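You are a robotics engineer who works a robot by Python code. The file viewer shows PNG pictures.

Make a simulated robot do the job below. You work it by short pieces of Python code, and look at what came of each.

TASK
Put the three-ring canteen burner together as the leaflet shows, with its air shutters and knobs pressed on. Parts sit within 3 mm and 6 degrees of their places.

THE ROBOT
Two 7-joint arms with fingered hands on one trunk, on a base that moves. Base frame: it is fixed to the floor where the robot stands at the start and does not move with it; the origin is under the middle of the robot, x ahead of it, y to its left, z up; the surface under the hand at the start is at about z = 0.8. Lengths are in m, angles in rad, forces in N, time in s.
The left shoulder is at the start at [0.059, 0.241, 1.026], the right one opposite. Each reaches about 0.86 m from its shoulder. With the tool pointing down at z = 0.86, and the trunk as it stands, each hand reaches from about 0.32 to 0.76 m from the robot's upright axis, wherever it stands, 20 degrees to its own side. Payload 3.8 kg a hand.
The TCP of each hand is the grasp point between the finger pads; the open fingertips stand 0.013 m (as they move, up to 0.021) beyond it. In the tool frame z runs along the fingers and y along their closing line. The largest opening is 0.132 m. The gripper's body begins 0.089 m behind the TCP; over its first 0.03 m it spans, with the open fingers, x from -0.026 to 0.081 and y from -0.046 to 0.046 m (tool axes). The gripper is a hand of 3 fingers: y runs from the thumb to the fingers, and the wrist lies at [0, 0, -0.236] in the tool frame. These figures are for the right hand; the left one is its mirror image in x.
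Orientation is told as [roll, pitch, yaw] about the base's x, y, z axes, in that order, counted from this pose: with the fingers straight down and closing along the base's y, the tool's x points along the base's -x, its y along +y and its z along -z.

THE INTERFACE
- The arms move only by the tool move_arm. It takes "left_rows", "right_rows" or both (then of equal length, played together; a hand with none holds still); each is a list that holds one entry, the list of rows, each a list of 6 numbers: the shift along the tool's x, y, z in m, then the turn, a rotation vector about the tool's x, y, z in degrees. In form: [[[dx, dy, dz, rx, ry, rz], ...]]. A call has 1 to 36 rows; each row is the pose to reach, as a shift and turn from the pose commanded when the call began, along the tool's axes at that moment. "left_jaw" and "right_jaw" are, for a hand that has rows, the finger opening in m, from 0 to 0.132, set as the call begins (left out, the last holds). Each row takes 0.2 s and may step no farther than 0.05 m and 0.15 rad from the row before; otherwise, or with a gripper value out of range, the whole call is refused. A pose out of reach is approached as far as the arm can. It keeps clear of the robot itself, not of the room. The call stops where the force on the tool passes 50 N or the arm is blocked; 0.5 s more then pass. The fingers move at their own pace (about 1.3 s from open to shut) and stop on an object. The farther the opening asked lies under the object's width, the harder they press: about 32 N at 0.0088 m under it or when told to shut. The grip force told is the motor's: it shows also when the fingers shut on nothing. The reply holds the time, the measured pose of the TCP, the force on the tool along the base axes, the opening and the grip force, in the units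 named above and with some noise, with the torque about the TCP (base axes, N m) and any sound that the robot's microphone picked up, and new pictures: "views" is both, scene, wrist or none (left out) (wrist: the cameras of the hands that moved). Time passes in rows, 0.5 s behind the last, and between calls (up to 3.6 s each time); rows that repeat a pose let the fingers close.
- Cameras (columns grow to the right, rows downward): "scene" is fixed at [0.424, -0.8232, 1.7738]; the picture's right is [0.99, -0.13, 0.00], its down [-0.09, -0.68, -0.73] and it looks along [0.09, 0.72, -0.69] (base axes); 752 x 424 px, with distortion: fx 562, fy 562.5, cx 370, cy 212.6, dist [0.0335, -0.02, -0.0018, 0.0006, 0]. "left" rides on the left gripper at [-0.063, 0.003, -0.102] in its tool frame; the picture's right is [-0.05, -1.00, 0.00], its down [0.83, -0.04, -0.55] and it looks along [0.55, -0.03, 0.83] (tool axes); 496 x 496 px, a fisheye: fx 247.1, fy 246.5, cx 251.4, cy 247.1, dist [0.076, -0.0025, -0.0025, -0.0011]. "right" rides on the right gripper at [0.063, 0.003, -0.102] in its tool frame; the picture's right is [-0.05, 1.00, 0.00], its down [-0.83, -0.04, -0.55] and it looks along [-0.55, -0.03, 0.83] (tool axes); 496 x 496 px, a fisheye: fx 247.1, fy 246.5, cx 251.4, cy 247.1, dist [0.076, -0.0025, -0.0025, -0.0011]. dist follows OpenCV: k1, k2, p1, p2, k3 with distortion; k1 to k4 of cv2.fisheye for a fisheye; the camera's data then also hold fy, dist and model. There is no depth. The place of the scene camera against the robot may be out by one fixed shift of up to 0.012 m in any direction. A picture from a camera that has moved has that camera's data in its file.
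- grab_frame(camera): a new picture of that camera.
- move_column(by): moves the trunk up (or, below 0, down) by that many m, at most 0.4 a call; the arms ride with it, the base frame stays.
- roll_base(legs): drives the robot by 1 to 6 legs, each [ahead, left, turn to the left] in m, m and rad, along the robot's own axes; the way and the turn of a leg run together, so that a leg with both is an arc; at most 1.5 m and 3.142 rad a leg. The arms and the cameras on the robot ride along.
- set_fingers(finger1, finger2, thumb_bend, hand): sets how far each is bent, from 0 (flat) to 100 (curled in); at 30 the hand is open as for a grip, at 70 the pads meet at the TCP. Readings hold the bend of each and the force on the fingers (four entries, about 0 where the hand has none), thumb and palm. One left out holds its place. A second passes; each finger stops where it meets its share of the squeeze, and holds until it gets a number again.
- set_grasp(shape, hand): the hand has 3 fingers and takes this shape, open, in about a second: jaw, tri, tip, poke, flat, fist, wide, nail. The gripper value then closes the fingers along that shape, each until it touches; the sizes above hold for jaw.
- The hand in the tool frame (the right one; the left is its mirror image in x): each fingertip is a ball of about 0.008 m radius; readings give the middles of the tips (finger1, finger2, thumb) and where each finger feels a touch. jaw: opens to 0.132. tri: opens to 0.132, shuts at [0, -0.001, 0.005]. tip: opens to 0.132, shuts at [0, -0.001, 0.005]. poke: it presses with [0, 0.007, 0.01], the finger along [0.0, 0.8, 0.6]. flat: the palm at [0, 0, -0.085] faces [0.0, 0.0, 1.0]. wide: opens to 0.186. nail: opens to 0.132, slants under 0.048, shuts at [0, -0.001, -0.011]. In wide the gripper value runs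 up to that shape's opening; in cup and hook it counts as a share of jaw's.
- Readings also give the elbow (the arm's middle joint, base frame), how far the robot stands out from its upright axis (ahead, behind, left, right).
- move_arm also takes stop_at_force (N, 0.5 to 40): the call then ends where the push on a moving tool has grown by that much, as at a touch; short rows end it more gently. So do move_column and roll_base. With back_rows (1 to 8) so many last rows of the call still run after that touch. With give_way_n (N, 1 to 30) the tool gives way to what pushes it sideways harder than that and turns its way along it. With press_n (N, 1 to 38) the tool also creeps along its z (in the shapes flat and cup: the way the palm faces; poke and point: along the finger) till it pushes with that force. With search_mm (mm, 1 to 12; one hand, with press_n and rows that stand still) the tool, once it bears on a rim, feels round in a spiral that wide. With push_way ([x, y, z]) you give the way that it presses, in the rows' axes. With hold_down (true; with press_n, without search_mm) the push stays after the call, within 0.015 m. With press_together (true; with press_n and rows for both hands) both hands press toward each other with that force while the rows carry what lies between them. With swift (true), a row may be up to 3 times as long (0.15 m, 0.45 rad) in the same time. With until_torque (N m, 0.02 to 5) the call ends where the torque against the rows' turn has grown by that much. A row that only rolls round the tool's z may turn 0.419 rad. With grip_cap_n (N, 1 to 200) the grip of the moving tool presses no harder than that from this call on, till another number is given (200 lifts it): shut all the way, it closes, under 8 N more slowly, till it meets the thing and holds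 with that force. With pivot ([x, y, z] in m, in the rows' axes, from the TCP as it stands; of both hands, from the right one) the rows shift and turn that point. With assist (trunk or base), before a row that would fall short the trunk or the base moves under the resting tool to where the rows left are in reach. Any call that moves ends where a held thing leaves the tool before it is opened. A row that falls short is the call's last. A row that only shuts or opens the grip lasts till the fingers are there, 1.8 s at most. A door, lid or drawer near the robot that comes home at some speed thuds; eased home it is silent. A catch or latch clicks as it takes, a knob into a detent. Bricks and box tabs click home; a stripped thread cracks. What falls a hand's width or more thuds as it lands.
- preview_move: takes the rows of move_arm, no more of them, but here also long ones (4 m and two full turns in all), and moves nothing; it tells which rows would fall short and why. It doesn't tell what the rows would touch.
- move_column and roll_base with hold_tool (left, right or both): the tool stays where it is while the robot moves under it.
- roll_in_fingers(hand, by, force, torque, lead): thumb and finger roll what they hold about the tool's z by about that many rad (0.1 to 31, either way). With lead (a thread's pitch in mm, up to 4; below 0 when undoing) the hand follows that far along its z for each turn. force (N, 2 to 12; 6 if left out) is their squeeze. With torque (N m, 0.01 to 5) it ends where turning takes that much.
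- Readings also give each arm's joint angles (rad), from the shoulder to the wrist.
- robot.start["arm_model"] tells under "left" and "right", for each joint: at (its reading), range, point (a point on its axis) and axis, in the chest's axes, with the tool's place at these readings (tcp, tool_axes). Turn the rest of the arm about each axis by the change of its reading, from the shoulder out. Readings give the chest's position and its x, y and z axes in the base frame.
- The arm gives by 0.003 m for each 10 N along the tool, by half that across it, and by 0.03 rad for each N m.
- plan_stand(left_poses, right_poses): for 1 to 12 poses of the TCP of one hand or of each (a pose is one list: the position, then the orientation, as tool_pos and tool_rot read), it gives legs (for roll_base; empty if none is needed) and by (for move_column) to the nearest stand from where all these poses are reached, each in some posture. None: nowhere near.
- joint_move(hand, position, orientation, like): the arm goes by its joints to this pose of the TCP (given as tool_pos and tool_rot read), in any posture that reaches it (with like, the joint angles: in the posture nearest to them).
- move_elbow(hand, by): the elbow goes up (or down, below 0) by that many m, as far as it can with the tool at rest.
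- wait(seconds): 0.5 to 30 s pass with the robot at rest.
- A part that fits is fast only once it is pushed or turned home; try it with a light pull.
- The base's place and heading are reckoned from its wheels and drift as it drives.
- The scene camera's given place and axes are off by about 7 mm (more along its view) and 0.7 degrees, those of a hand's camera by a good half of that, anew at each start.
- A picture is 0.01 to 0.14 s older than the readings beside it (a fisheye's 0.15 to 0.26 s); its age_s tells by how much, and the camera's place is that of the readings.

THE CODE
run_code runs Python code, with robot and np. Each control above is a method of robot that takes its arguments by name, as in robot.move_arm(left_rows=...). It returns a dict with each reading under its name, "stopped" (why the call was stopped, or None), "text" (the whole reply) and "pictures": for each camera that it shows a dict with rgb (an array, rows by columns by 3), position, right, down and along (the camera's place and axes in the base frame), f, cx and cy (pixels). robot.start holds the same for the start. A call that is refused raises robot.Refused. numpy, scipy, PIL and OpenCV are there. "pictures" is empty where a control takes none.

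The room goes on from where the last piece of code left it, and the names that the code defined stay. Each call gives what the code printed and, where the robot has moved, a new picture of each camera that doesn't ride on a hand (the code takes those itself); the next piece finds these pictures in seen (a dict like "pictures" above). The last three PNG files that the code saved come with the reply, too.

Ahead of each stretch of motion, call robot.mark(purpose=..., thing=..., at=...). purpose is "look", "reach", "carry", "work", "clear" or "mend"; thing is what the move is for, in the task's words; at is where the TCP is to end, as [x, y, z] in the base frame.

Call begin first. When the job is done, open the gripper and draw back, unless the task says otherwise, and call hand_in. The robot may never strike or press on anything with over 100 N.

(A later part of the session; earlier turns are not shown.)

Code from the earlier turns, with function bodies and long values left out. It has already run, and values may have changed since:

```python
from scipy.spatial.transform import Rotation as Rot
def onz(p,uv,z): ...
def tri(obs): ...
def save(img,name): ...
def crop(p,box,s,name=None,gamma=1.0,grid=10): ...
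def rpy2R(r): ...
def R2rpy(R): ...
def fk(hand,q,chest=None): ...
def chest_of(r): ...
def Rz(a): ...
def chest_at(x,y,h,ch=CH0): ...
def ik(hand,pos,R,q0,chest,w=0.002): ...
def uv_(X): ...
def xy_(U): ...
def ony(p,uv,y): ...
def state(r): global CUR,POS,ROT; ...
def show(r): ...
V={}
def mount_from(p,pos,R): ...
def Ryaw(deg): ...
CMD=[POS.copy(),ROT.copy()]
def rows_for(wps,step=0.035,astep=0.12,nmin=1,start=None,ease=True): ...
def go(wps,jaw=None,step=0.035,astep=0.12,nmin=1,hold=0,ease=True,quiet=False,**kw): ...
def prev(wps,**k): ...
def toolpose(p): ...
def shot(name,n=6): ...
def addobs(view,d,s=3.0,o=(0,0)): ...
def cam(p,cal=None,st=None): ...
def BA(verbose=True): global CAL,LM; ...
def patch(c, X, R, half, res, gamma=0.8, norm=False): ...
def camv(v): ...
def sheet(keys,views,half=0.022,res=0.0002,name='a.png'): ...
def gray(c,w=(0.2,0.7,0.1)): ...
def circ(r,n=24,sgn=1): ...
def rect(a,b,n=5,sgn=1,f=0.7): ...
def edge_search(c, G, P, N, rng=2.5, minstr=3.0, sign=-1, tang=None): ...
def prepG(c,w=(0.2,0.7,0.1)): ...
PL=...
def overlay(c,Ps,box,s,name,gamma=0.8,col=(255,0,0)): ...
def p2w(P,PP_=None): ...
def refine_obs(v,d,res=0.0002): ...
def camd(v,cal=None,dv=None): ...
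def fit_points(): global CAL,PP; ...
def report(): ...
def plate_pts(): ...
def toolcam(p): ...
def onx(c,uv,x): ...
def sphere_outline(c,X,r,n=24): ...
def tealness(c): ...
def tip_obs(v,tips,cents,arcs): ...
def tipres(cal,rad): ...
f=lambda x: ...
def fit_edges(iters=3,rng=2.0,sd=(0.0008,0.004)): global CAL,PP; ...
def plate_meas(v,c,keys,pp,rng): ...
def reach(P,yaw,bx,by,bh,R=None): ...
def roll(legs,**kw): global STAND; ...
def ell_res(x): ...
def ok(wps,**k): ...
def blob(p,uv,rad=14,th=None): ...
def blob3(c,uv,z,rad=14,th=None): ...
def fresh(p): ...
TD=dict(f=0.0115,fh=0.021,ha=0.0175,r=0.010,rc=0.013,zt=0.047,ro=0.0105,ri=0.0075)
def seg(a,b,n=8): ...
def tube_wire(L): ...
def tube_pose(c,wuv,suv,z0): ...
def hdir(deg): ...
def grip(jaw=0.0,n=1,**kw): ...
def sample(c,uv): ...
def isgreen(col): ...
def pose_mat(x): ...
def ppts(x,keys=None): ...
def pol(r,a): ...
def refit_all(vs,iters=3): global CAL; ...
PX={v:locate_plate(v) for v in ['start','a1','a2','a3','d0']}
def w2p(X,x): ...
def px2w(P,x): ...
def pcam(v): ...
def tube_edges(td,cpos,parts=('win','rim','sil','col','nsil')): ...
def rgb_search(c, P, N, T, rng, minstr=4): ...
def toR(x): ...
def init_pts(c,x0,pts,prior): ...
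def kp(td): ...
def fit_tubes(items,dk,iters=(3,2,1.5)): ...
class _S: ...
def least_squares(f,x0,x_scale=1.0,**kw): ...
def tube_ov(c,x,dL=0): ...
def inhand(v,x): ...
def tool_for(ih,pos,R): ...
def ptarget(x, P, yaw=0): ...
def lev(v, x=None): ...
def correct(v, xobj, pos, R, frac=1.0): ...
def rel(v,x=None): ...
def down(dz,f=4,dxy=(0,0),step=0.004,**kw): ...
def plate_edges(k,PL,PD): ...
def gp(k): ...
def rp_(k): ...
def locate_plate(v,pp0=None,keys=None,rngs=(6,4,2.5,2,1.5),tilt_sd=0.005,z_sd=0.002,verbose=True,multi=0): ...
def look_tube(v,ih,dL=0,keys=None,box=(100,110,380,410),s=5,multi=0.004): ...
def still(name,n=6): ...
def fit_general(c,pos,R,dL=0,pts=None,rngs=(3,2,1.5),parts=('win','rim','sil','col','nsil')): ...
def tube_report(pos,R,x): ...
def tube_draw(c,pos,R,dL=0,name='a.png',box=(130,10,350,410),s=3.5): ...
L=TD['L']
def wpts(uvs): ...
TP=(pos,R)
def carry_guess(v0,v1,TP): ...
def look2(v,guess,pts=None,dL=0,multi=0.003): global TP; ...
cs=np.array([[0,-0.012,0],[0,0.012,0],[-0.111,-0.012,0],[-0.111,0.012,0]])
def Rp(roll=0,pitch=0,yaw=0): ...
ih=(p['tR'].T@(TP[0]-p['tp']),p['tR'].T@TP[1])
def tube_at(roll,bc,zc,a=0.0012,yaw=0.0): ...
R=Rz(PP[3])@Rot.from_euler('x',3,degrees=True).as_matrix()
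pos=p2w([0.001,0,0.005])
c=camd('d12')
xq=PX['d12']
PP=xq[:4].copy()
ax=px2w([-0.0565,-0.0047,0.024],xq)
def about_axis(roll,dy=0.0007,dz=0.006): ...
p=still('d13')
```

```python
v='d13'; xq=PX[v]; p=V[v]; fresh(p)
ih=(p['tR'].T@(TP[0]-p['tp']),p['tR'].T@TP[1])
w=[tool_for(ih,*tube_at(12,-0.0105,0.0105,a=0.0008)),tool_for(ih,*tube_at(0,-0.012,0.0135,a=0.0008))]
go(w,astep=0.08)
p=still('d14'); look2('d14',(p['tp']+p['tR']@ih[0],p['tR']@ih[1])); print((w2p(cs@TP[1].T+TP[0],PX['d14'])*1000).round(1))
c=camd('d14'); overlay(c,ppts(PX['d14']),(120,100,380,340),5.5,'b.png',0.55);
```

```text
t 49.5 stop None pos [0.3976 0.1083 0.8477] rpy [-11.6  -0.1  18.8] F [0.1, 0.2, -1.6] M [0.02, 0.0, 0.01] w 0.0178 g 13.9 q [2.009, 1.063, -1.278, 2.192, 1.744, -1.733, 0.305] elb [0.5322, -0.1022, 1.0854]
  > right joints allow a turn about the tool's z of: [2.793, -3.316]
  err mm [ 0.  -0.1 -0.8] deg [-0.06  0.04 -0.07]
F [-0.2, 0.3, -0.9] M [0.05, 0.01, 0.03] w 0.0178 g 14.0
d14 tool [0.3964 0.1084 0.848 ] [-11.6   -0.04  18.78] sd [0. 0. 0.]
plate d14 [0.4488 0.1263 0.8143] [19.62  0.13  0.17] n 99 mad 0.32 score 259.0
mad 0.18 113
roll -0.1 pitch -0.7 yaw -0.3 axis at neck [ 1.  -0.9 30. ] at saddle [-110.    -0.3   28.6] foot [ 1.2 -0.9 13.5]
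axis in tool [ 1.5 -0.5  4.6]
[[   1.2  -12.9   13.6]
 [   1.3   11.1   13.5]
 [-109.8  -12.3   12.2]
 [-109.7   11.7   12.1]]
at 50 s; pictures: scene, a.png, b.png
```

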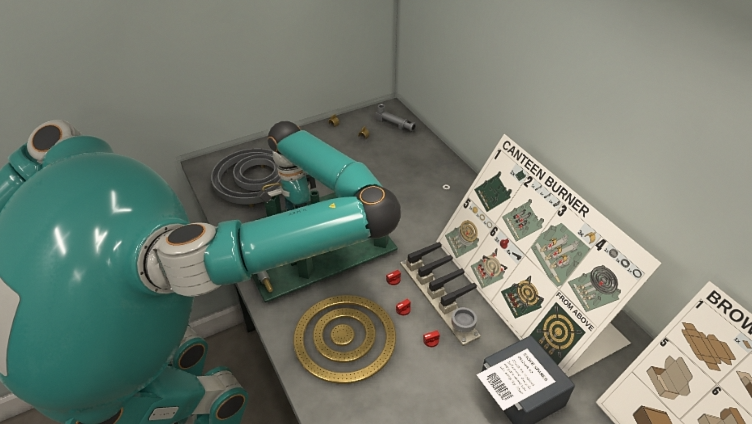

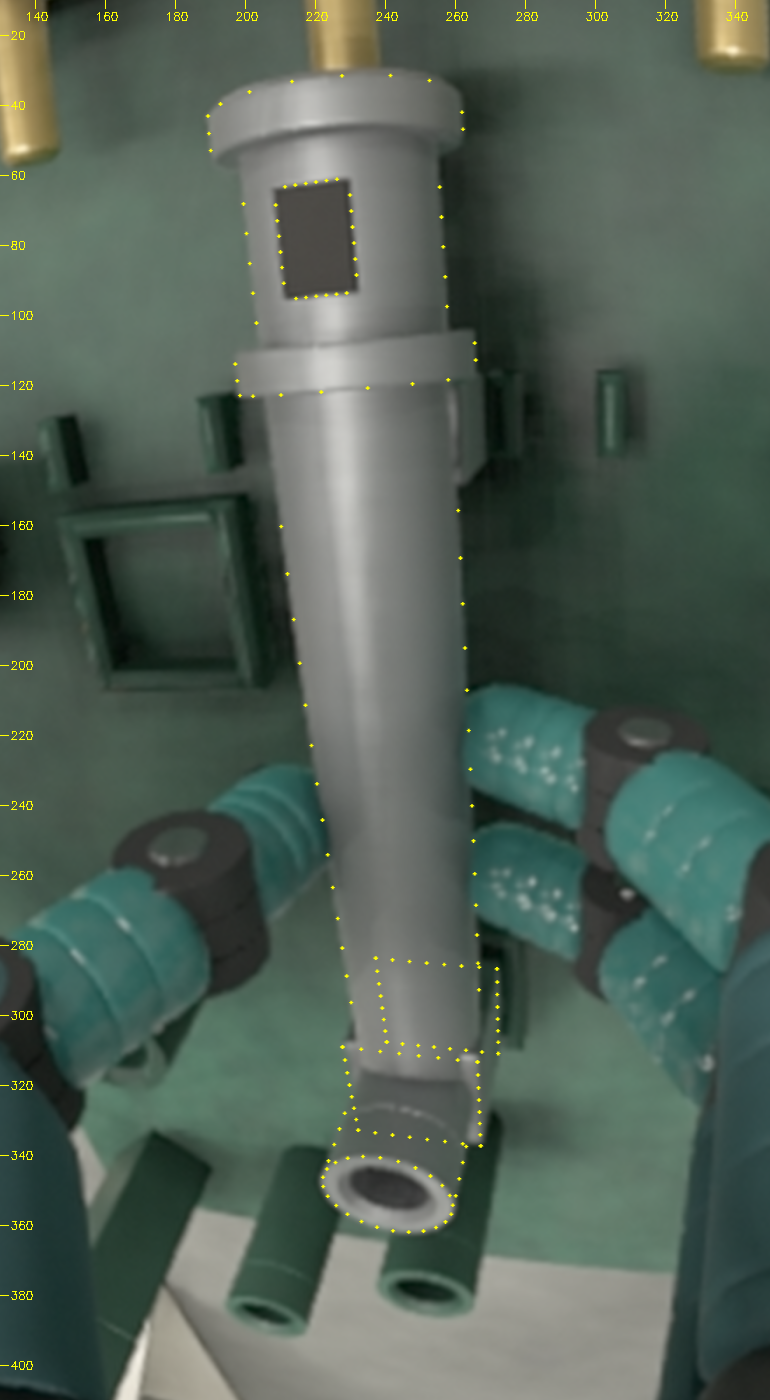

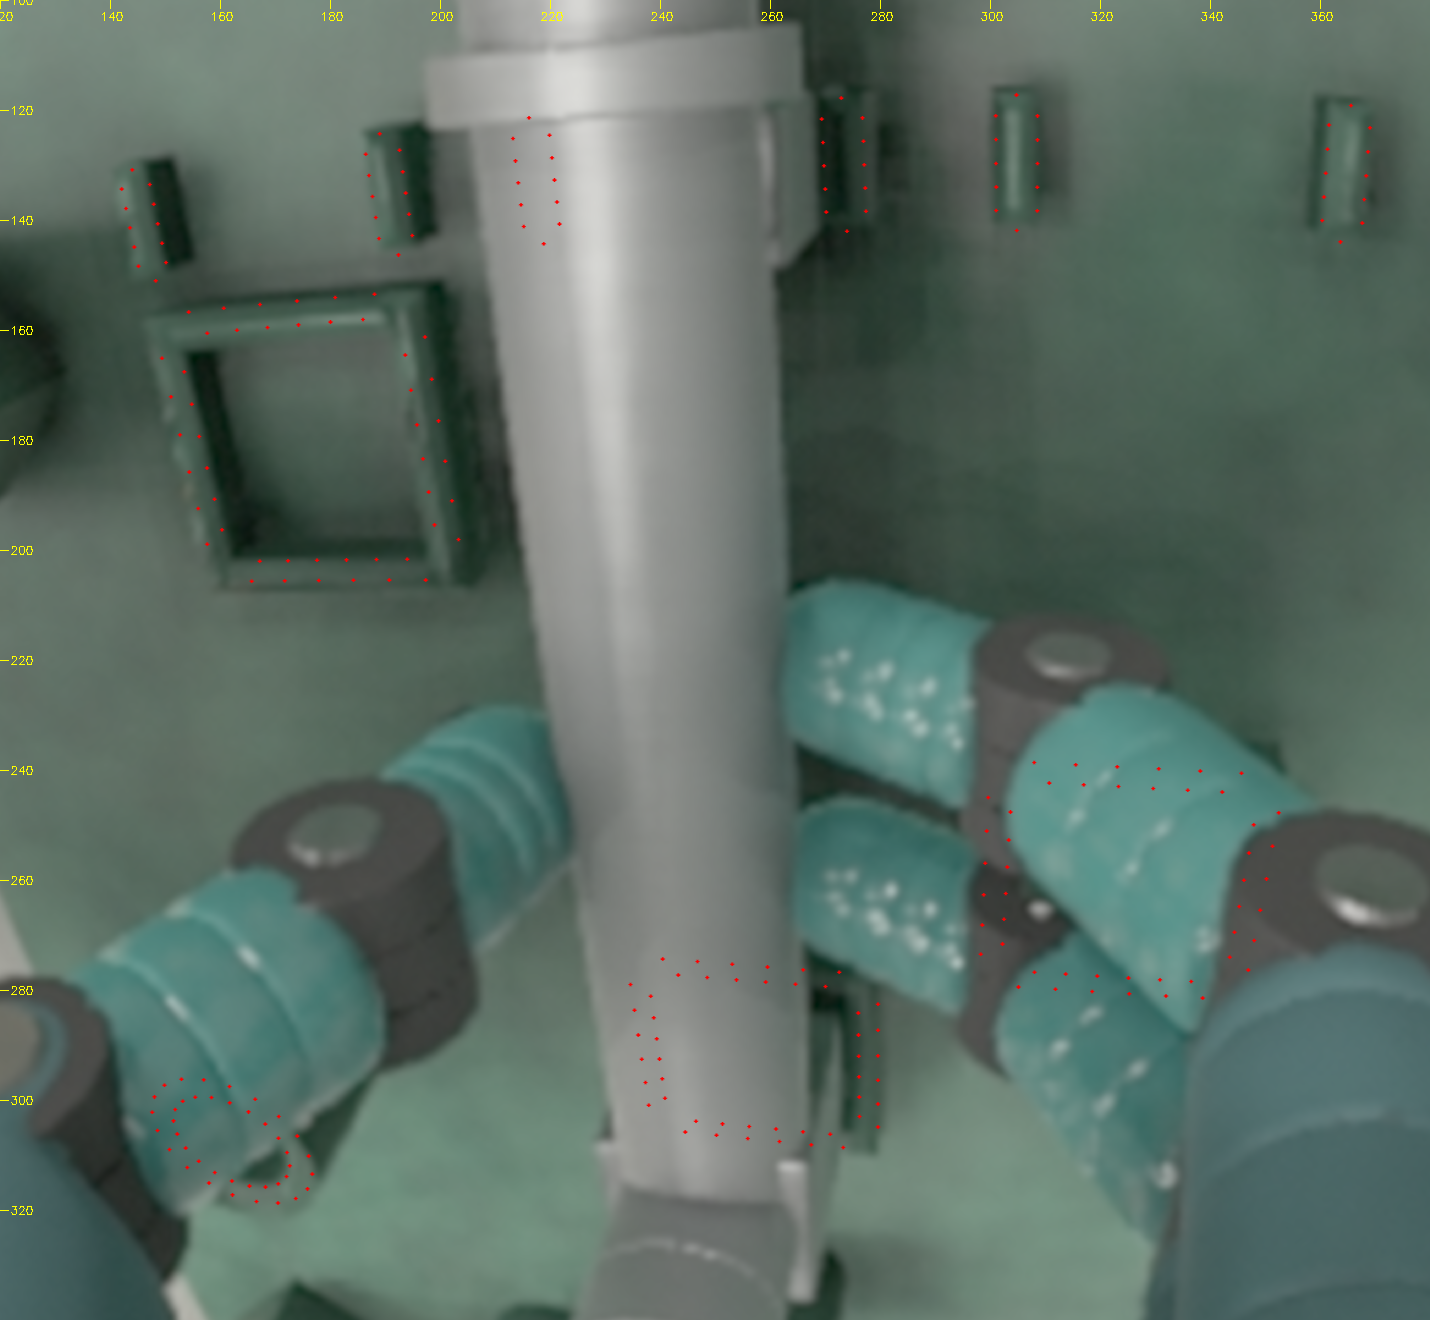

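```python
v='d14'; xq=PX[v]; p=V[v]; fresh(p)
ih=(p['tR'].T@(TP[0]-p['tp']),p['tR'].T@TP[1])
w=[tool_for(ih,*tube_at(0,-0.012,0.012,a=0.0007)),tool_for(ih,*tube_at(0,-0.012,0.0036,a=0.0007))]
go(w,step=0.002,stop_at_force=3.5,ease=False)
p=still('d15'); look2('d15',(p['tp']+p['tR']@ih[0],p['tR']@ih[1])); print((w2p(cs@TP[1].T+TP[0],PX['d15'])*1000).round(1))
```

```text
t 51.3 stop None pos [0.3987 0.1084 0.8395] rpy [-11.7   0.5  19.1] F [0.0, -0.7, -0.5] M [0.0, -0.02, 0.01] w 0.0178 g 14.7 q [1.991, 1.058, -1.285, 2.185, 1.728, -1.724, 0.29] elb [0.5304, -0.1027, 1.079]
  > right joints allow a turn about the tool's z of: [2.793, -3.316]
  err mm [ 2.9 -0.5  0.8] deg [ 0.   -0.05  0.06]
F [-0.4, -1.2, 0.5] M [-0.01, -0.01, -0.01] w 0.0178 g 13.8
d15 tool [0.3966 0.1083 0.841 ] [-11.9    0.66  19.18] sd [0. 0. 0.]
plate d15 [0.4494 0.1253 0.8149] [19.96  0.69  0.11] n 89 mad 0.44 score 200.0
mad 0.18 111
roll -1.3 pitch 0.3 yaw -0.3 axis at neck [ 1.   0.6 21.6] at saddle [-110.     1.1   22.2] foot [0.9 0.2 5.1]
axis in tool [ 1.6 -0.5  4.5]
[[   0.9  -11.8    5.4]
 [   1.    12.2    4.9]
 [-110.1  -11.3    6. ]
 [-110.    12.7    5.5]]
at 52 s; pictures: scene, a.png
```

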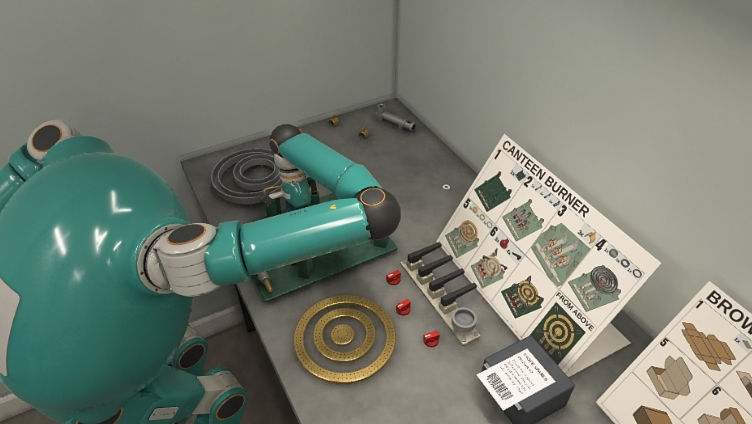

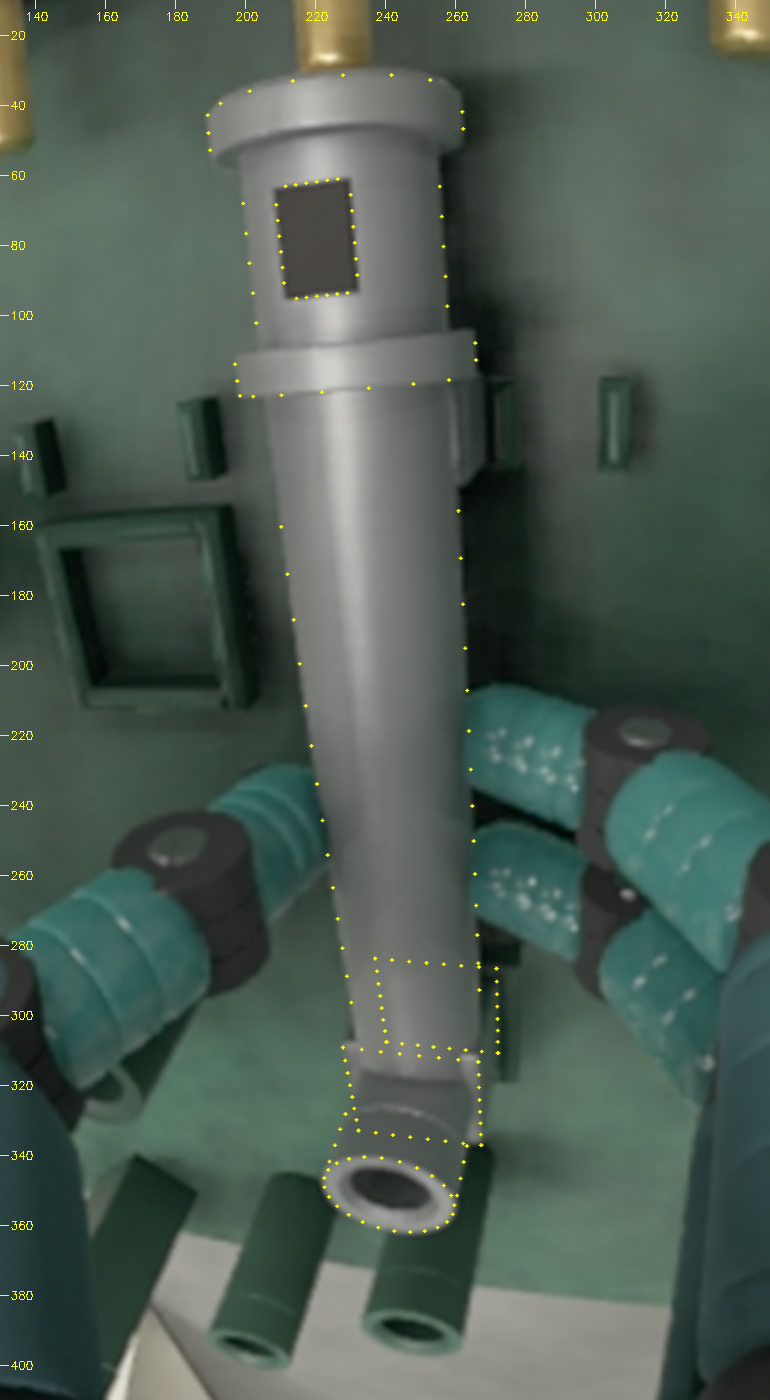

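```python
robot.mark(purpose='clear',thing='long mixing tube',at=[0.40,0.115,0.93])
grip(0.033)
TP15=TP
go([(CMD[0]+[0,0.003,0.03],Rp(-8)),(np.array([0.405,0.125,0.93]),Ryaw(18))],jaw=0.044)
p=still('d16'); look2('d16',TP15); print((w2p(cs@TP[1].T+TP[0],PX['d16'])*1000).round(1))
crop(p,(60,0,440,360),3.8,'b.png',0.7,grid=20);
```

```text
t 53.0 stop None pos [0.398  0.1085 0.8394] rpy [-11.6   0.5  19.3] F [-0.8, -0.2, 1.1] M [0.03, 0.01, -0.03] w 0.033 g 0.0 q [1.99, 1.058, -1.286, 2.185, 1.726, -1.723, 0.29] elb [0.5347, -0.1052, 1.0788]
  > right joints allow a turn about the tool's z of: [2.793, -3.316]
  tips [[0.0122, 0.0236, 0.0057], [-0.0113, 0.0237, 0.0055], [0.0002, -0.0251, 0.0041]] [0.0, 0.0, 0.1, 0.0, 0.0, 0.1]
t 54.1 stop None pos [0.4073 0.1253 0.9288] rpy [ 0.  -0.2 18. ] F [-0.3, -0.1, 0.5] M [0.01, 0.01, 0.0] w 0.0443 g 0.1 q [2.072, 1.192, -1.093, 2.159, 1.881, -1.702, 0.211] elb [0.5316, -0.1443, 1.1154]
  > right joints allow a turn about the tool's z of: [2.793, -3.142]
  err mm [ 2.3  0.3 -1.2] deg [ 0.05 -0.16 -0.01]
F [-0.2, -0.6, -0.1] M [0.0, 0.0, 0.03] w 0.0443 g 0.0
d16 tool [0.405  0.1249 0.9291] [ 0.11  0.06 17.91] sd [0. 0. 0.]
plate d16 [0.4471 0.1242 0.8142] [19.37 -0.15  0.36] n 170 mad 0.28 score 528.0
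mad 0.12 115
roll -0.3 pitch -0.4 yaw 0.4 axis at neck [ 1.3  0.  20.9] at saddle [-109.7   -0.7   20.1] foot [ 1.5 -0.1  4.5]
axis in tool [ 16.6 -15.6  94. ]
[[   1.5  -12.1    4.5]
 [   1.4   11.9    4.4]
 [-109.5  -12.8    3.7]
 [-109.6   11.2    3.5]]
at 55 s; pictures: scene, a.png, b.png
```

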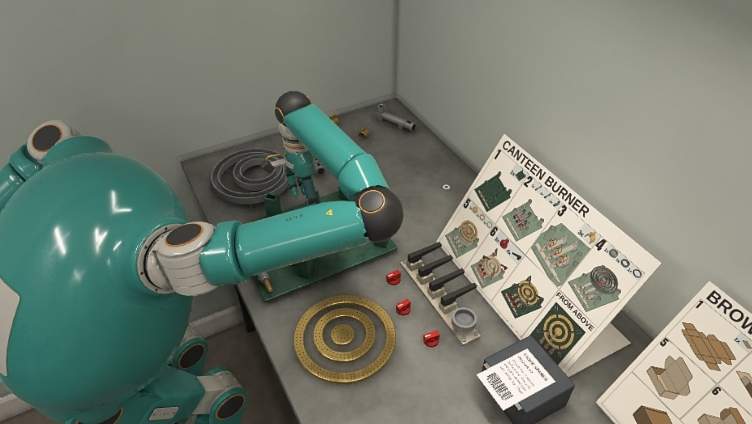

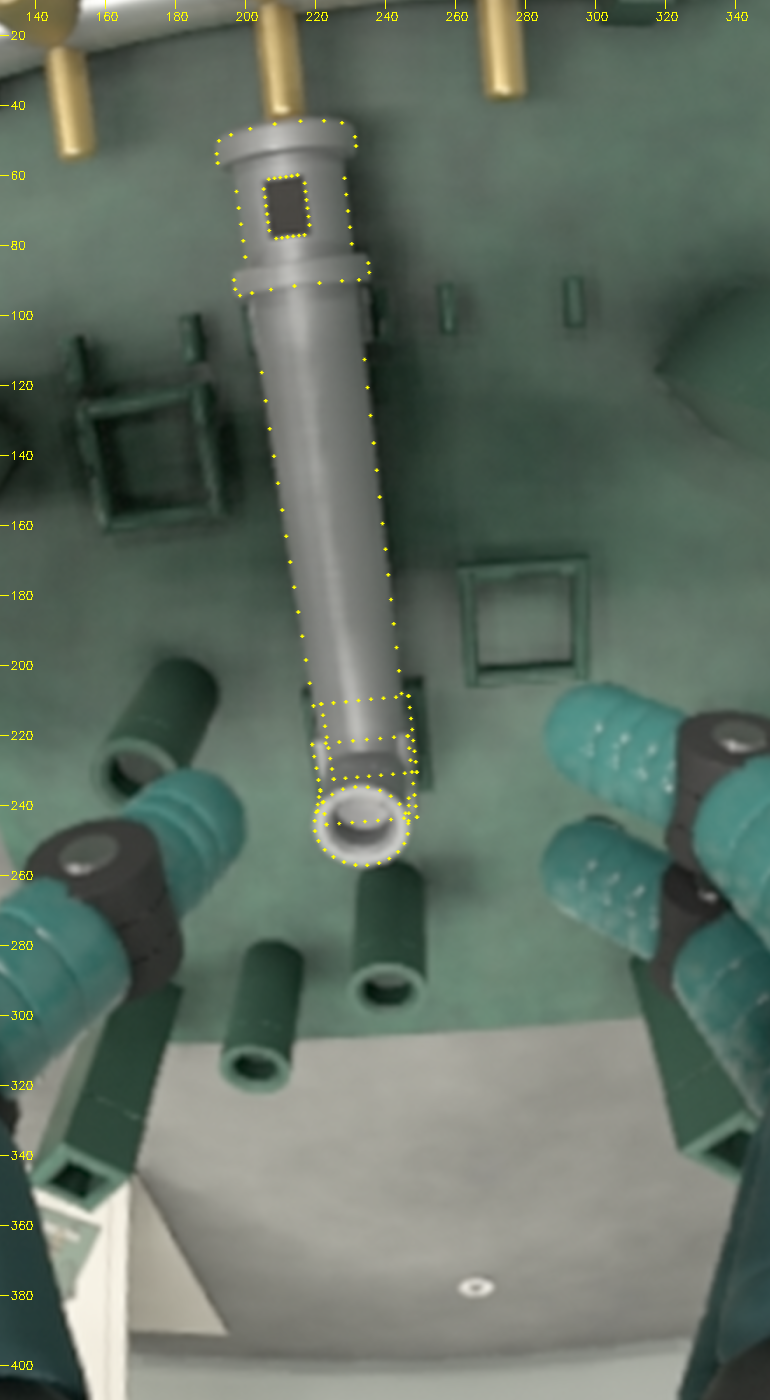

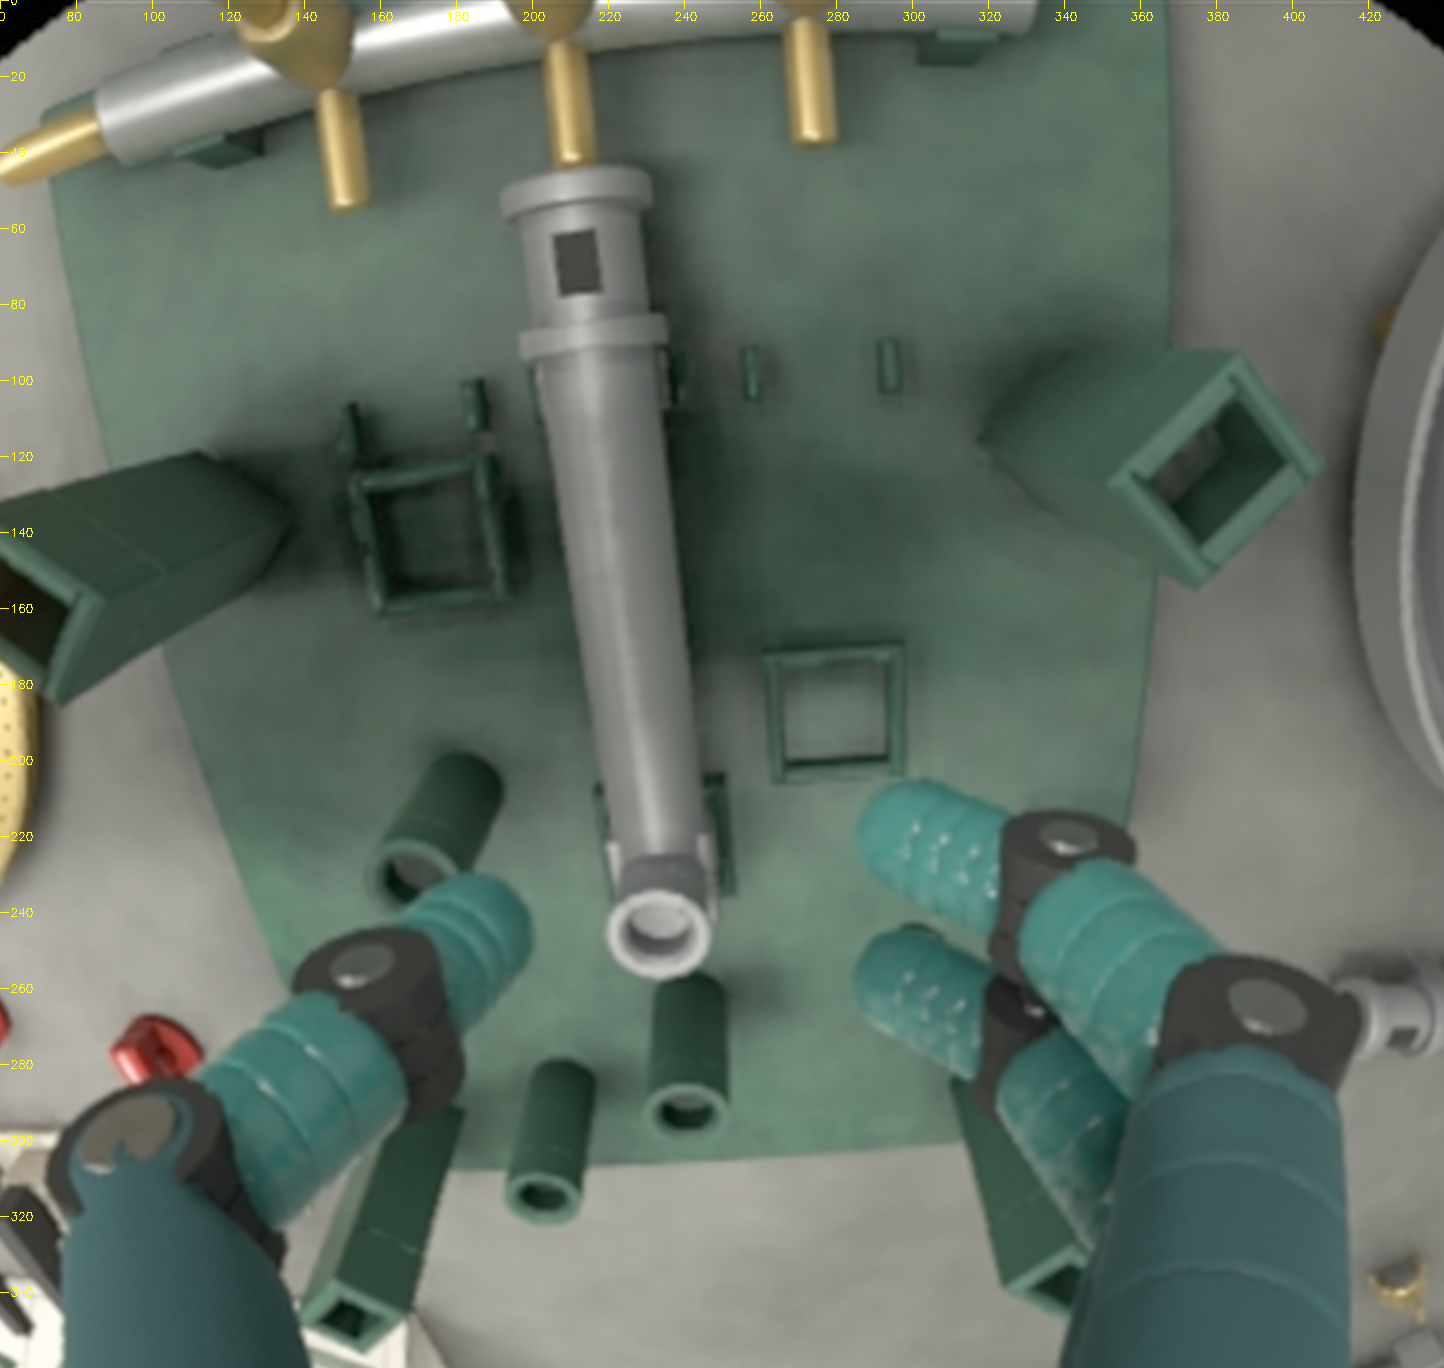

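```python
FLOOR=0.004
robot.mark(purpose='reach',thing='short mixing tube',at=[0.436,0.42,0.845])
w=[([0.42,0.28,0.935],Ryaw(15)),([0.435,0.405,0.905],Ryaw(13)),([0.436,0.420,0.878],Ryaw(12.8))]
if ok(w+[([0.436,0.42,0.845],Ryaw(12.8))]):
    go(w); p=still('e0'); crop(p,(0,0,496,440),3,'b.png',0.7,grid=20);
```

```text
t 57.1 stop None pos [0.4369 0.4196 0.8786] rpy [-0.1  0.4 12.8] F [0.5, -0.3, -0.3] M [0.0, 0.02, 0.02] w 0.0443 g 0.1 q [2.232, 0.251, -1.316, 0.695, 1.656, -1.649, -0.25] elb [0.4002, 0.1234, 1.0893]
  > right joints allow a turn about the tool's z of: [3.142, -2.618]
  err mm [ 0.9 -0.4  0.6] deg [-0.2   0.37  0.03]
F [0.9, 1.1, -0.1] M [-0.02, -0.01, -0.01] w 0.0443 g 0.2
e0 tool [0.436  0.4199 0.8788] [-0.04  0.25 12.86] sd [0. 0. 0.]
at 58 s; pictures: scene, b.png
```

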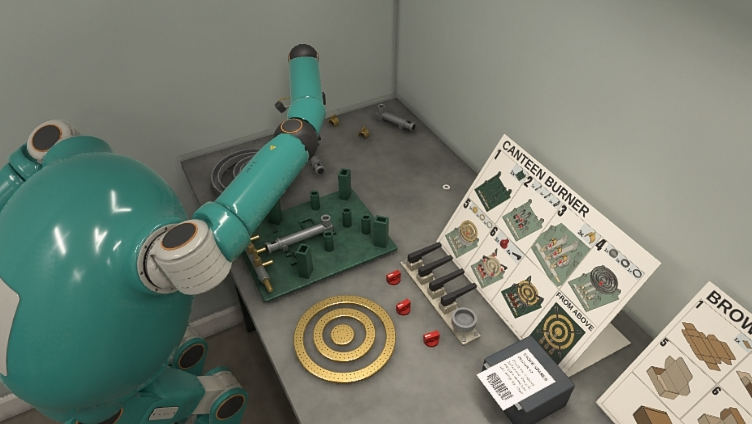

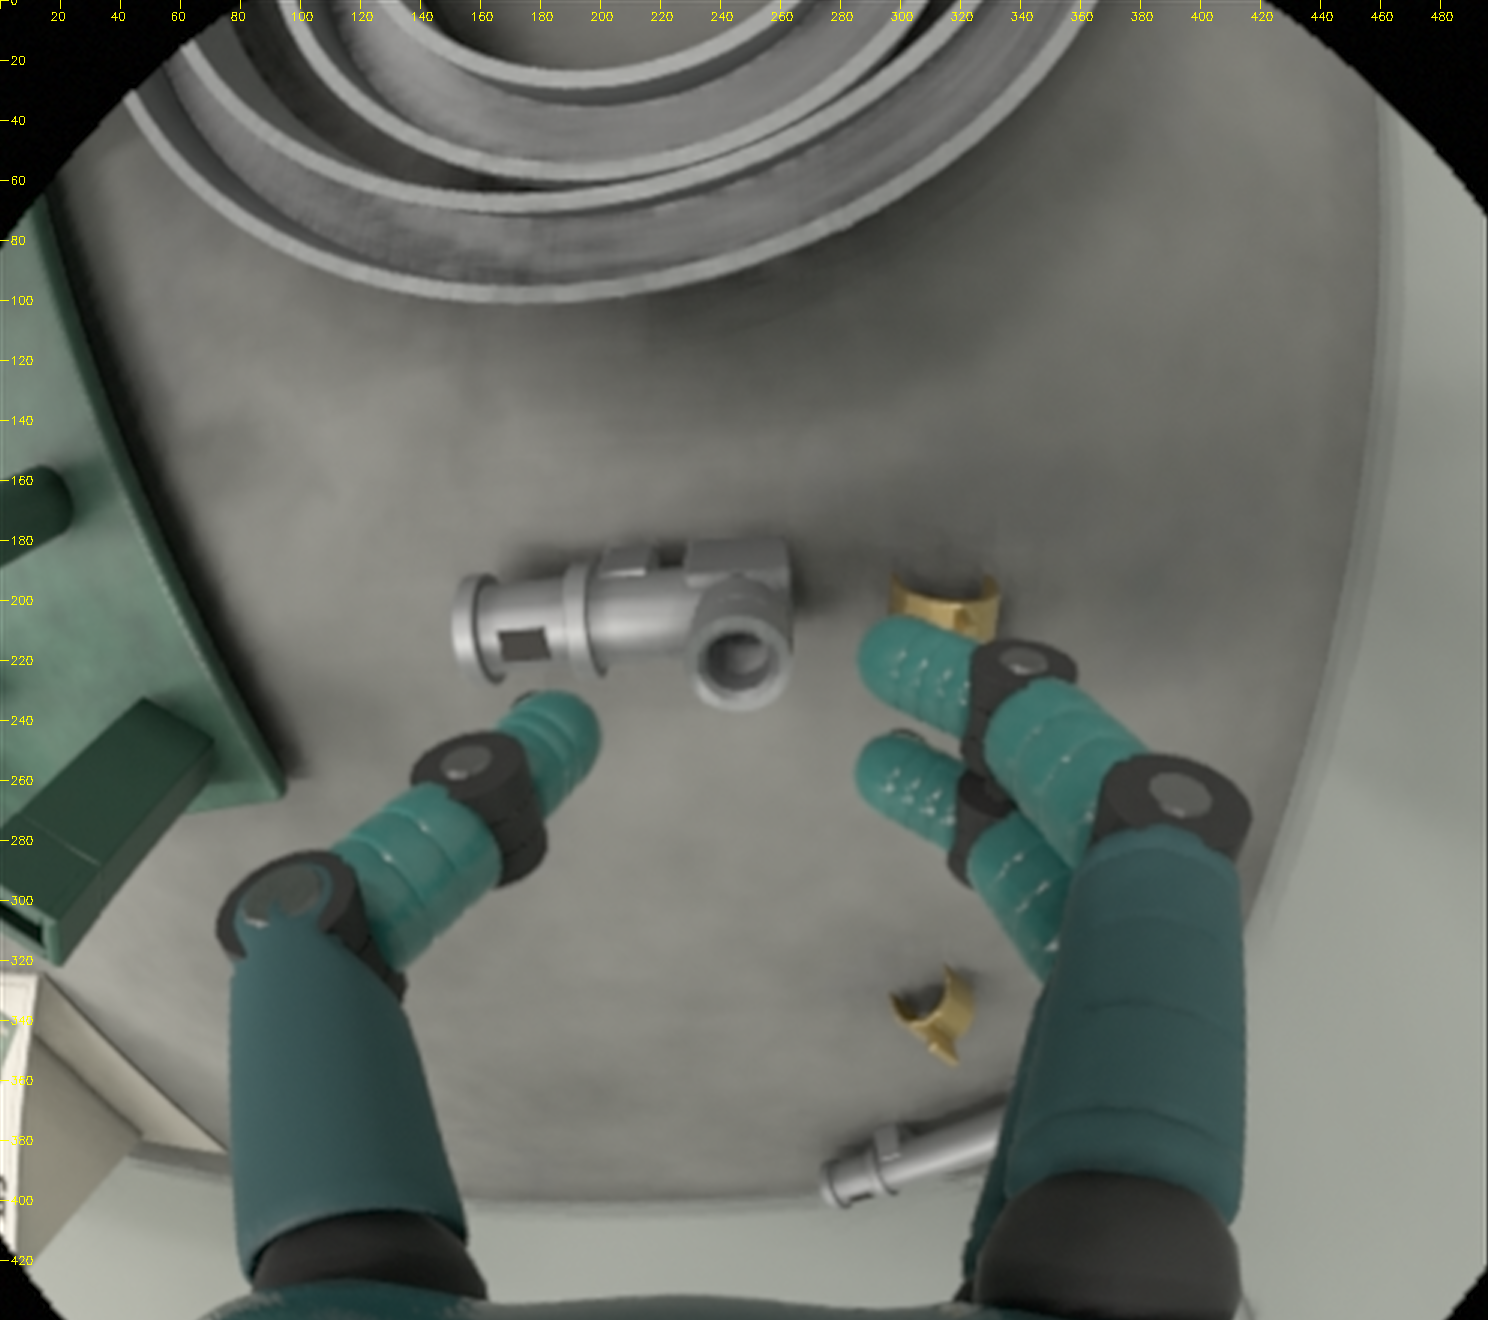

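```python
_te=tube_edges
def tube_edges(td,cpos,parts=('win','rim','sil','col','nsil')):
    P,N,T=_te(td,cpos,parts)
    if 'foot' in parts:
        s=np.sign(cpos[1]); f=td['f']; a=[];b=[];c_=[]
        for k in np.linspace(-.8,.8,7):
            a.append([k*f,s*f,td.get('fb',0)]); b.append([0,0,-1]); c_.append([1,0,0])
        for z in np.linspace(0.004,0.021,5):
            for e in (1,-1): a.append([e*f,s*f,z]); b.append([e,0,0]); c_.append([0,0,1])
        P,N,T=np.vstack([P,a]),np.vstack([N,b]),np.vstack([T,c_])
    return P,N,T
DS=0.0831; DM=0.0313
E0=camd('e0')
TP=fit_general(E0,np.array([0.436,0.42,0.803]),Rz(np.radians(102.8)),DS,pts=[((-L+DS,0,0.0275),(174.7,215)),((0,0,TD['zt']),(246.5,221))],parts=('win','rim','sil','col','nsil','foot'))
print(TP[0].round(4),Rot.from_matrix(TP[1]).as_euler('ZYX',degrees=True).round(2),(TP[0]+TP[1]@[0,0,0.038]).round(4))
tube_draw(E0,*TP,DS,box=(140,165,280,250),s=11);
```

```text
mad 0.2 85
[0.4363 0.4202 0.8026] [ 1.041e+02 -5.000e-02  1.280e+00] [0.4371 0.4204 0.8406]
at 58 s; pictures: a.png
```

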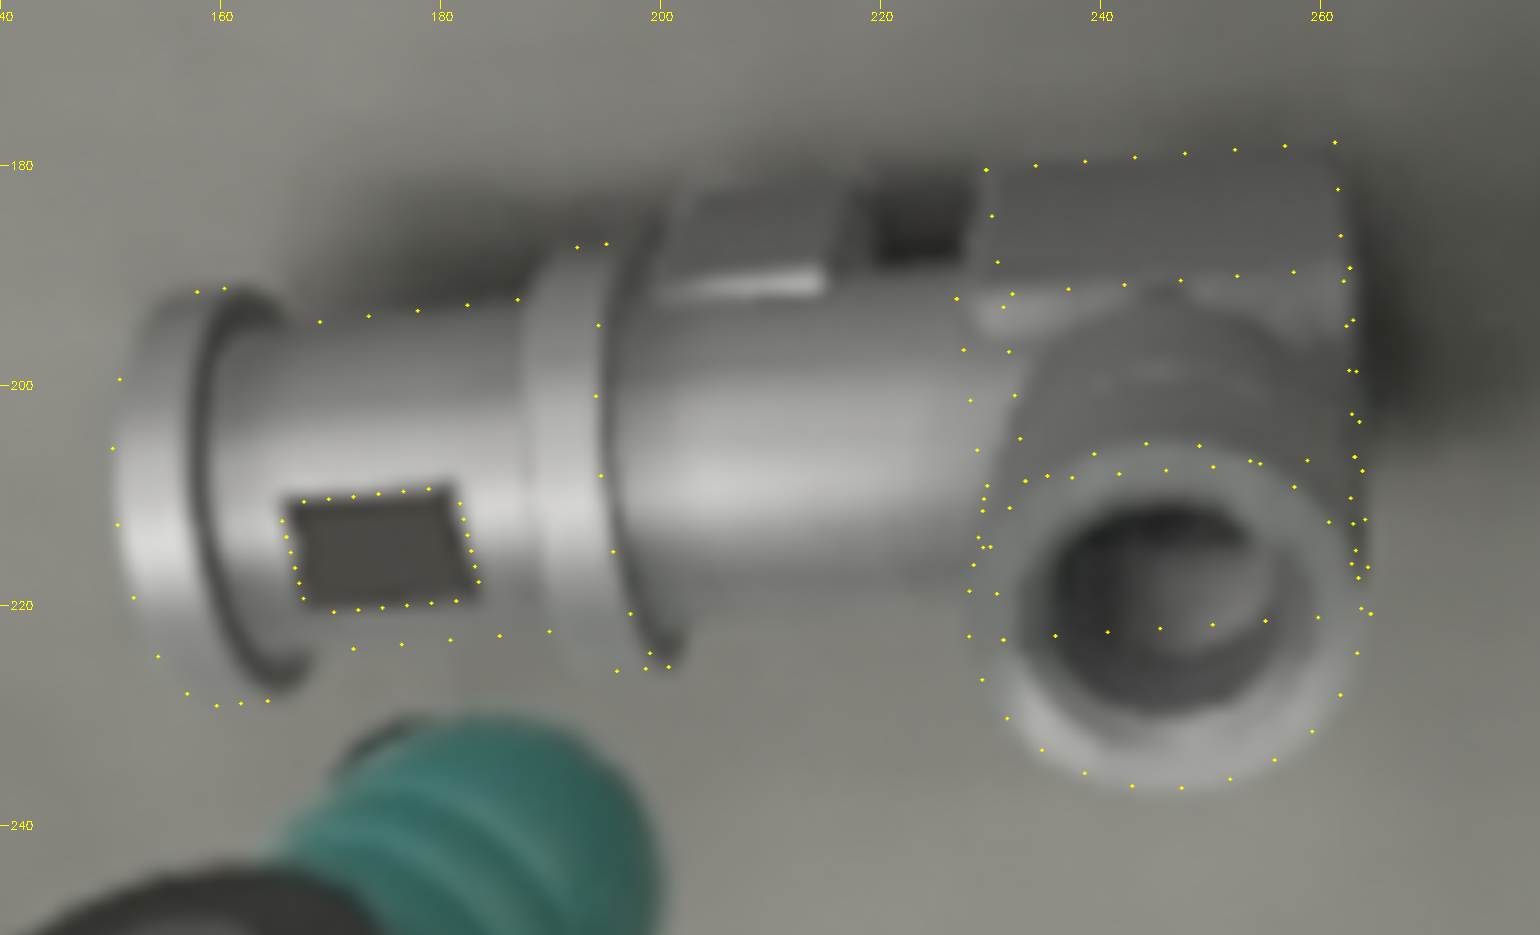

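```python
g=np.array([0.437,0.4204,0.8455])-0.0015*hdir(104)
go([(g,Ryaw(14.0))],jaw=0.038,step=0.015)
grip(0.0,grip_cap_n=22)
p=shot('e1'); E1=camd('e1'); print(CUR['right_finger forces'],CUR.get('right_touch'))
SP=('win','rim','sil','col','foot')
TP=fit_general(E1,TP[0],TP[1],DS,parts=SP,rngs=(6,4,2.5,1.5)); print(TP[0].round(4),Rot.from_matrix(TP[1]).as_euler('ZYX',degrees=True).round(2))
tube_draw(E1,*TP,DS,box=(110,170,330,290),s=7);
```

```text
t 58.6 stop None pos [0.4391 0.4189 0.847 ] rpy [ 0.   0.3 13.9] F [-0.5, -0.5, 0.2] M [-0.02, 0.01, 0.0] w 0.0381 g 0.1 q [2.176, 0.25, -1.321, 0.723, 1.625, -1.606, -0.255] elb [0.4083, 0.1236, 1.0709]
  > right joints allow a turn about the tool's z of: [3.142, -2.618]
  err mm [ 1.7 -0.   1.5] deg [-0.07  0.28 -0.13]
t 60.3 stop None pos [0.4391 0.4189 0.8469] rpy [ 0.   0.3 13.9] F [0.9, -0.3, 0.1] M [0.02, -0.01, -0.03] w 0.0147 g 13.1 q [2.176, 0.251, -1.321, 0.723, 1.625, -1.606, -0.253] elb [0.4083, 0.1236, 1.0709]
  > right joints allow a turn about the tool's z of: [3.142, -2.618]
  tips [[0.0118, 0.0145, 0.0057], [-0.0119, 0.0151, 0.0051], [-0.0002, -0.0151, 0.0044]] [5.4, 5.0, 0.0, 0.0, 10.0, 0.0]
e1 tool [0.4384 0.4189 0.8469] [ 0.03  0.28 13.69] sd [0. 0. 0.]
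[5.4, 5.0, 0.0, 0.0, 10.0, 0.0] [[0.0066, 0.0094, 0.0045], [-0.0082, 0.0104, 0.0055], [0.0001, -0.0091, 0.0038]]
mad 0.19 80
[0.4375 0.4189 0.8029] [ 1.0335e+02 -1.0000e-02  1.0700e+00]
at 60 s; pictures: scene, a.png
```

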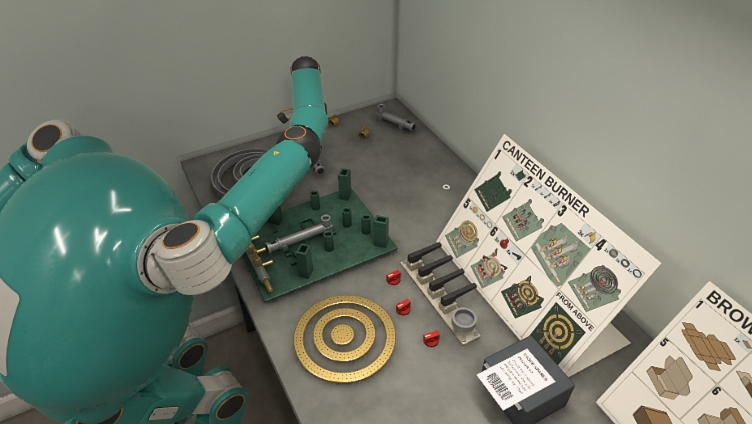

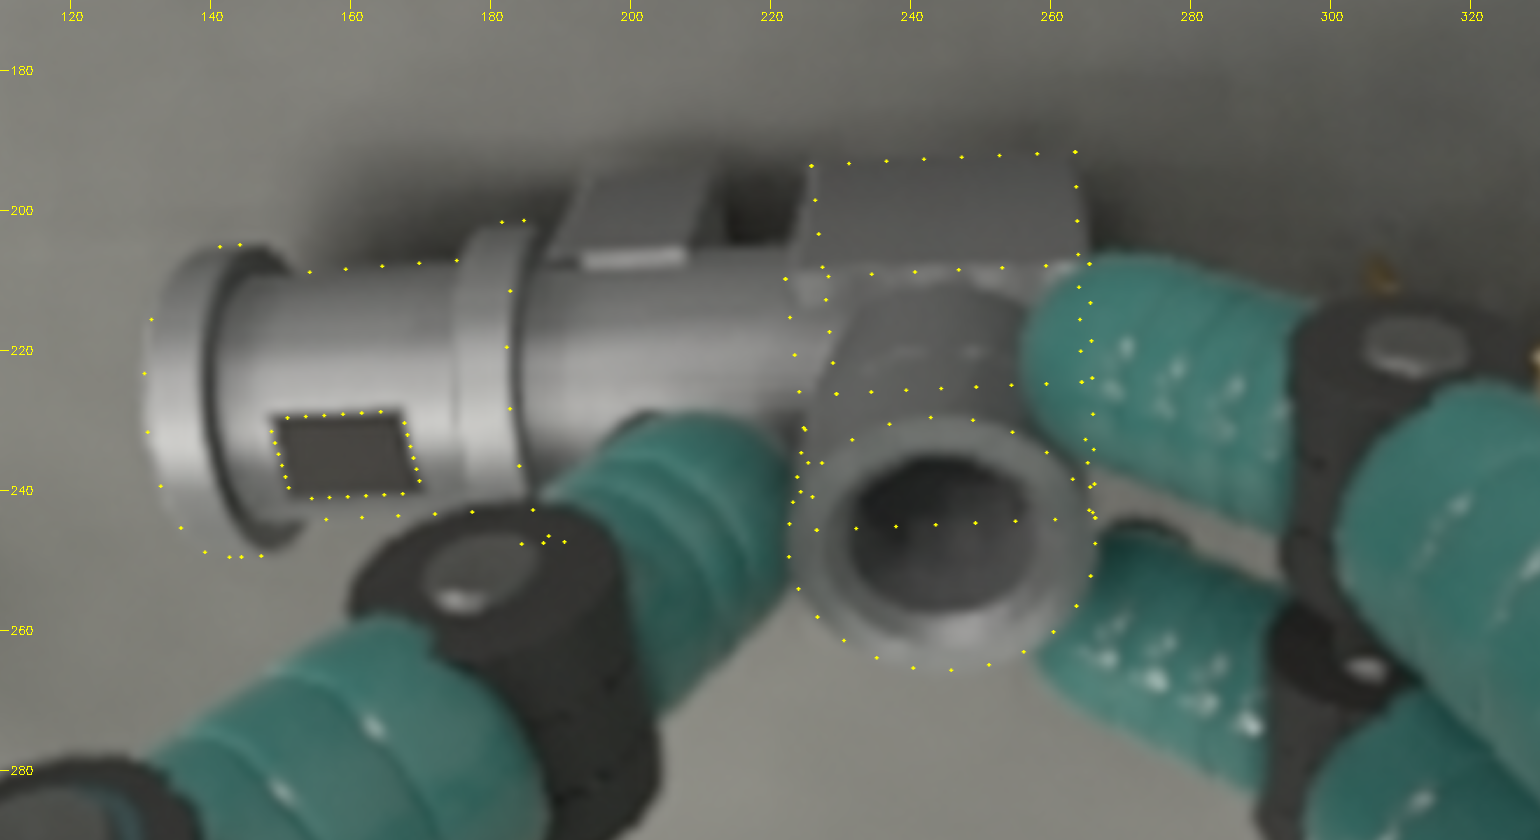

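```python
p=V['e1']; fresh(p); PP=np.array([0.4485,0.1255,0.8142,np.radians(19.45)])
BIAS=Rot.from_euler('x',1.07,degrees=True).as_matrix()
ih=(p['tR'].T@(TP[0]-p['tp']),p['tR'].T@TP[1])
def tgt(P,x=None,yaw=0,B=np.eye(3)):
    x=np.r_[PP,0,0] if x is None else x
    return px2w(P,x),Rz(x[3]+np.radians(yaw))@B
t=tool_for(ih,*tgt([*PL['sR'],0.030],B=BIAS)); tf=tool_for(ih,*tgt([*PL['sR'],0.004],B=BIAS)); print(t[0],np.degrees(R2rpy(t[1])))
w=[(CMD[0]+[0,-0.003,0.035],CMD[1]),([0.425,0.30,0.95],Ryaw(-15)),([0.395,0.12,0.945],Ryaw(-62)),(t[0]+[0,0,0.035],t[1]),t]
robot.mark(purpose='carry',thing='short mixing tube',at=list(tf[0]))
if ok(w+[tf]):
    go(w); p=still('e2')
```

```text
[0.3849724  0.05548449 0.88821542] [ 1.97543348e-02  2.80589269e-01 -7.02025009e+01]
t 64.2 stop None pos [0.3847 0.055  0.8873] rpy [  0.1   0.1 -69.6] F [-0.4, 0.7, -0.6] M [0.01, -0.01, 0.0] w 0.014 g 21.8 q [2.094, 1.424, -1.232, 2.449, 1.876, -1.527, 1.768] elb [0.5164, -0.2124, 1.1265]
  > right joints allow a turn about the tool's z of: [1.222, -4.887]
  err mm [-0.3 -0.5 -0.9] deg [-0.14 -0.09  0.65]
F [1.2, 0.3, -0.4] M [-0.01, -0.05, -0.02] w 0.014 g 22.2
e2 tool [0.3828 0.0553 0.8875] [  0.18   0.13 -69.63] sd [0. 0. 0.]
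at 65 s; pictures: scene
```

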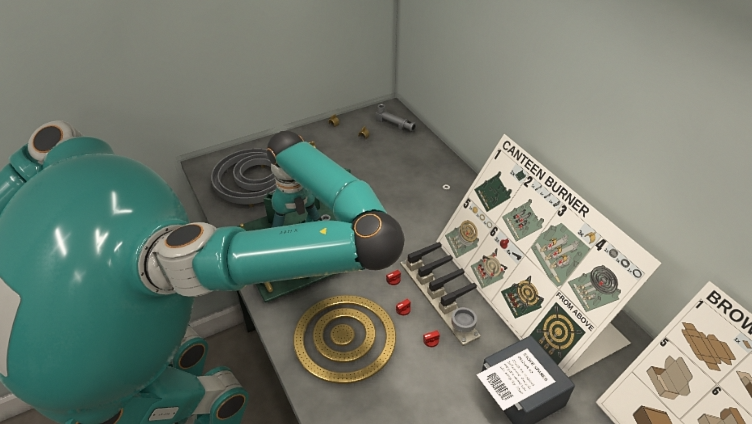

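```python
def look3(v,ih,dL,key,box=(0,0,496,400),s=3.2,parts=SP,multi=0.004):
    global TP
    p=V[v]; c=camd(v); PX[v]=locate_plate(v,multi=multi)
    TP=fit_general(c,p['tp']+p['tR']@ih[0],p['tR']@ih[1],dL,parts=parts,rngs=(5,3,2,1.5))
    x=PX[v]; e=Rot.from_matrix(toR(x).T@TP[1]).as_euler('ZYX',degrees=True)
    print('foot off mm',((w2p(TP[0],x)-[*PL[key],0])*1000).round(1),'saddle b',((w2p(TP[0]+TP[1]@[-0.111+dL,0,0],x)-[*PL[key],0])*1000).round(1),'yaw,pitch,roll',e.round(1))
    P=np.vstack([tube_edges(dict(TD,L=TD['L']-dL),(c['position']-TP[0])@TP[1],parts)[0]])
    overlay(c,[ppts(x),P@TP[1].T+TP[0]],box,s,'a.png',0.65)
    return (p['tR'].T@(TP[0]-p['tp']),p['tR'].T@TP[1])
ih2=look3('e2',ih,DS,'sR'); print((ih2[0]-ih[0])*1000,np.degrees(Rot.from_matrix(ih2[1]@ih[1].T).as_rotvec()))
```

```text
plate e2 [0.4477 0.1275 0.8143] [19.33  0.13  0.05] n 118 mad 0.22 score 386.0
mad 0.25 51
foot off mm [-0.  -2.9 31.2] saddle b [-27.9  -1.2  31.4] yaw,pitch,roll [-3.4  0.4 -1.7]
[-1.08622205  1.68065622 -1.89708057] [ 0.66148373 -2.42689031  4.12544866]
at 65 s; pictures: a.png
```

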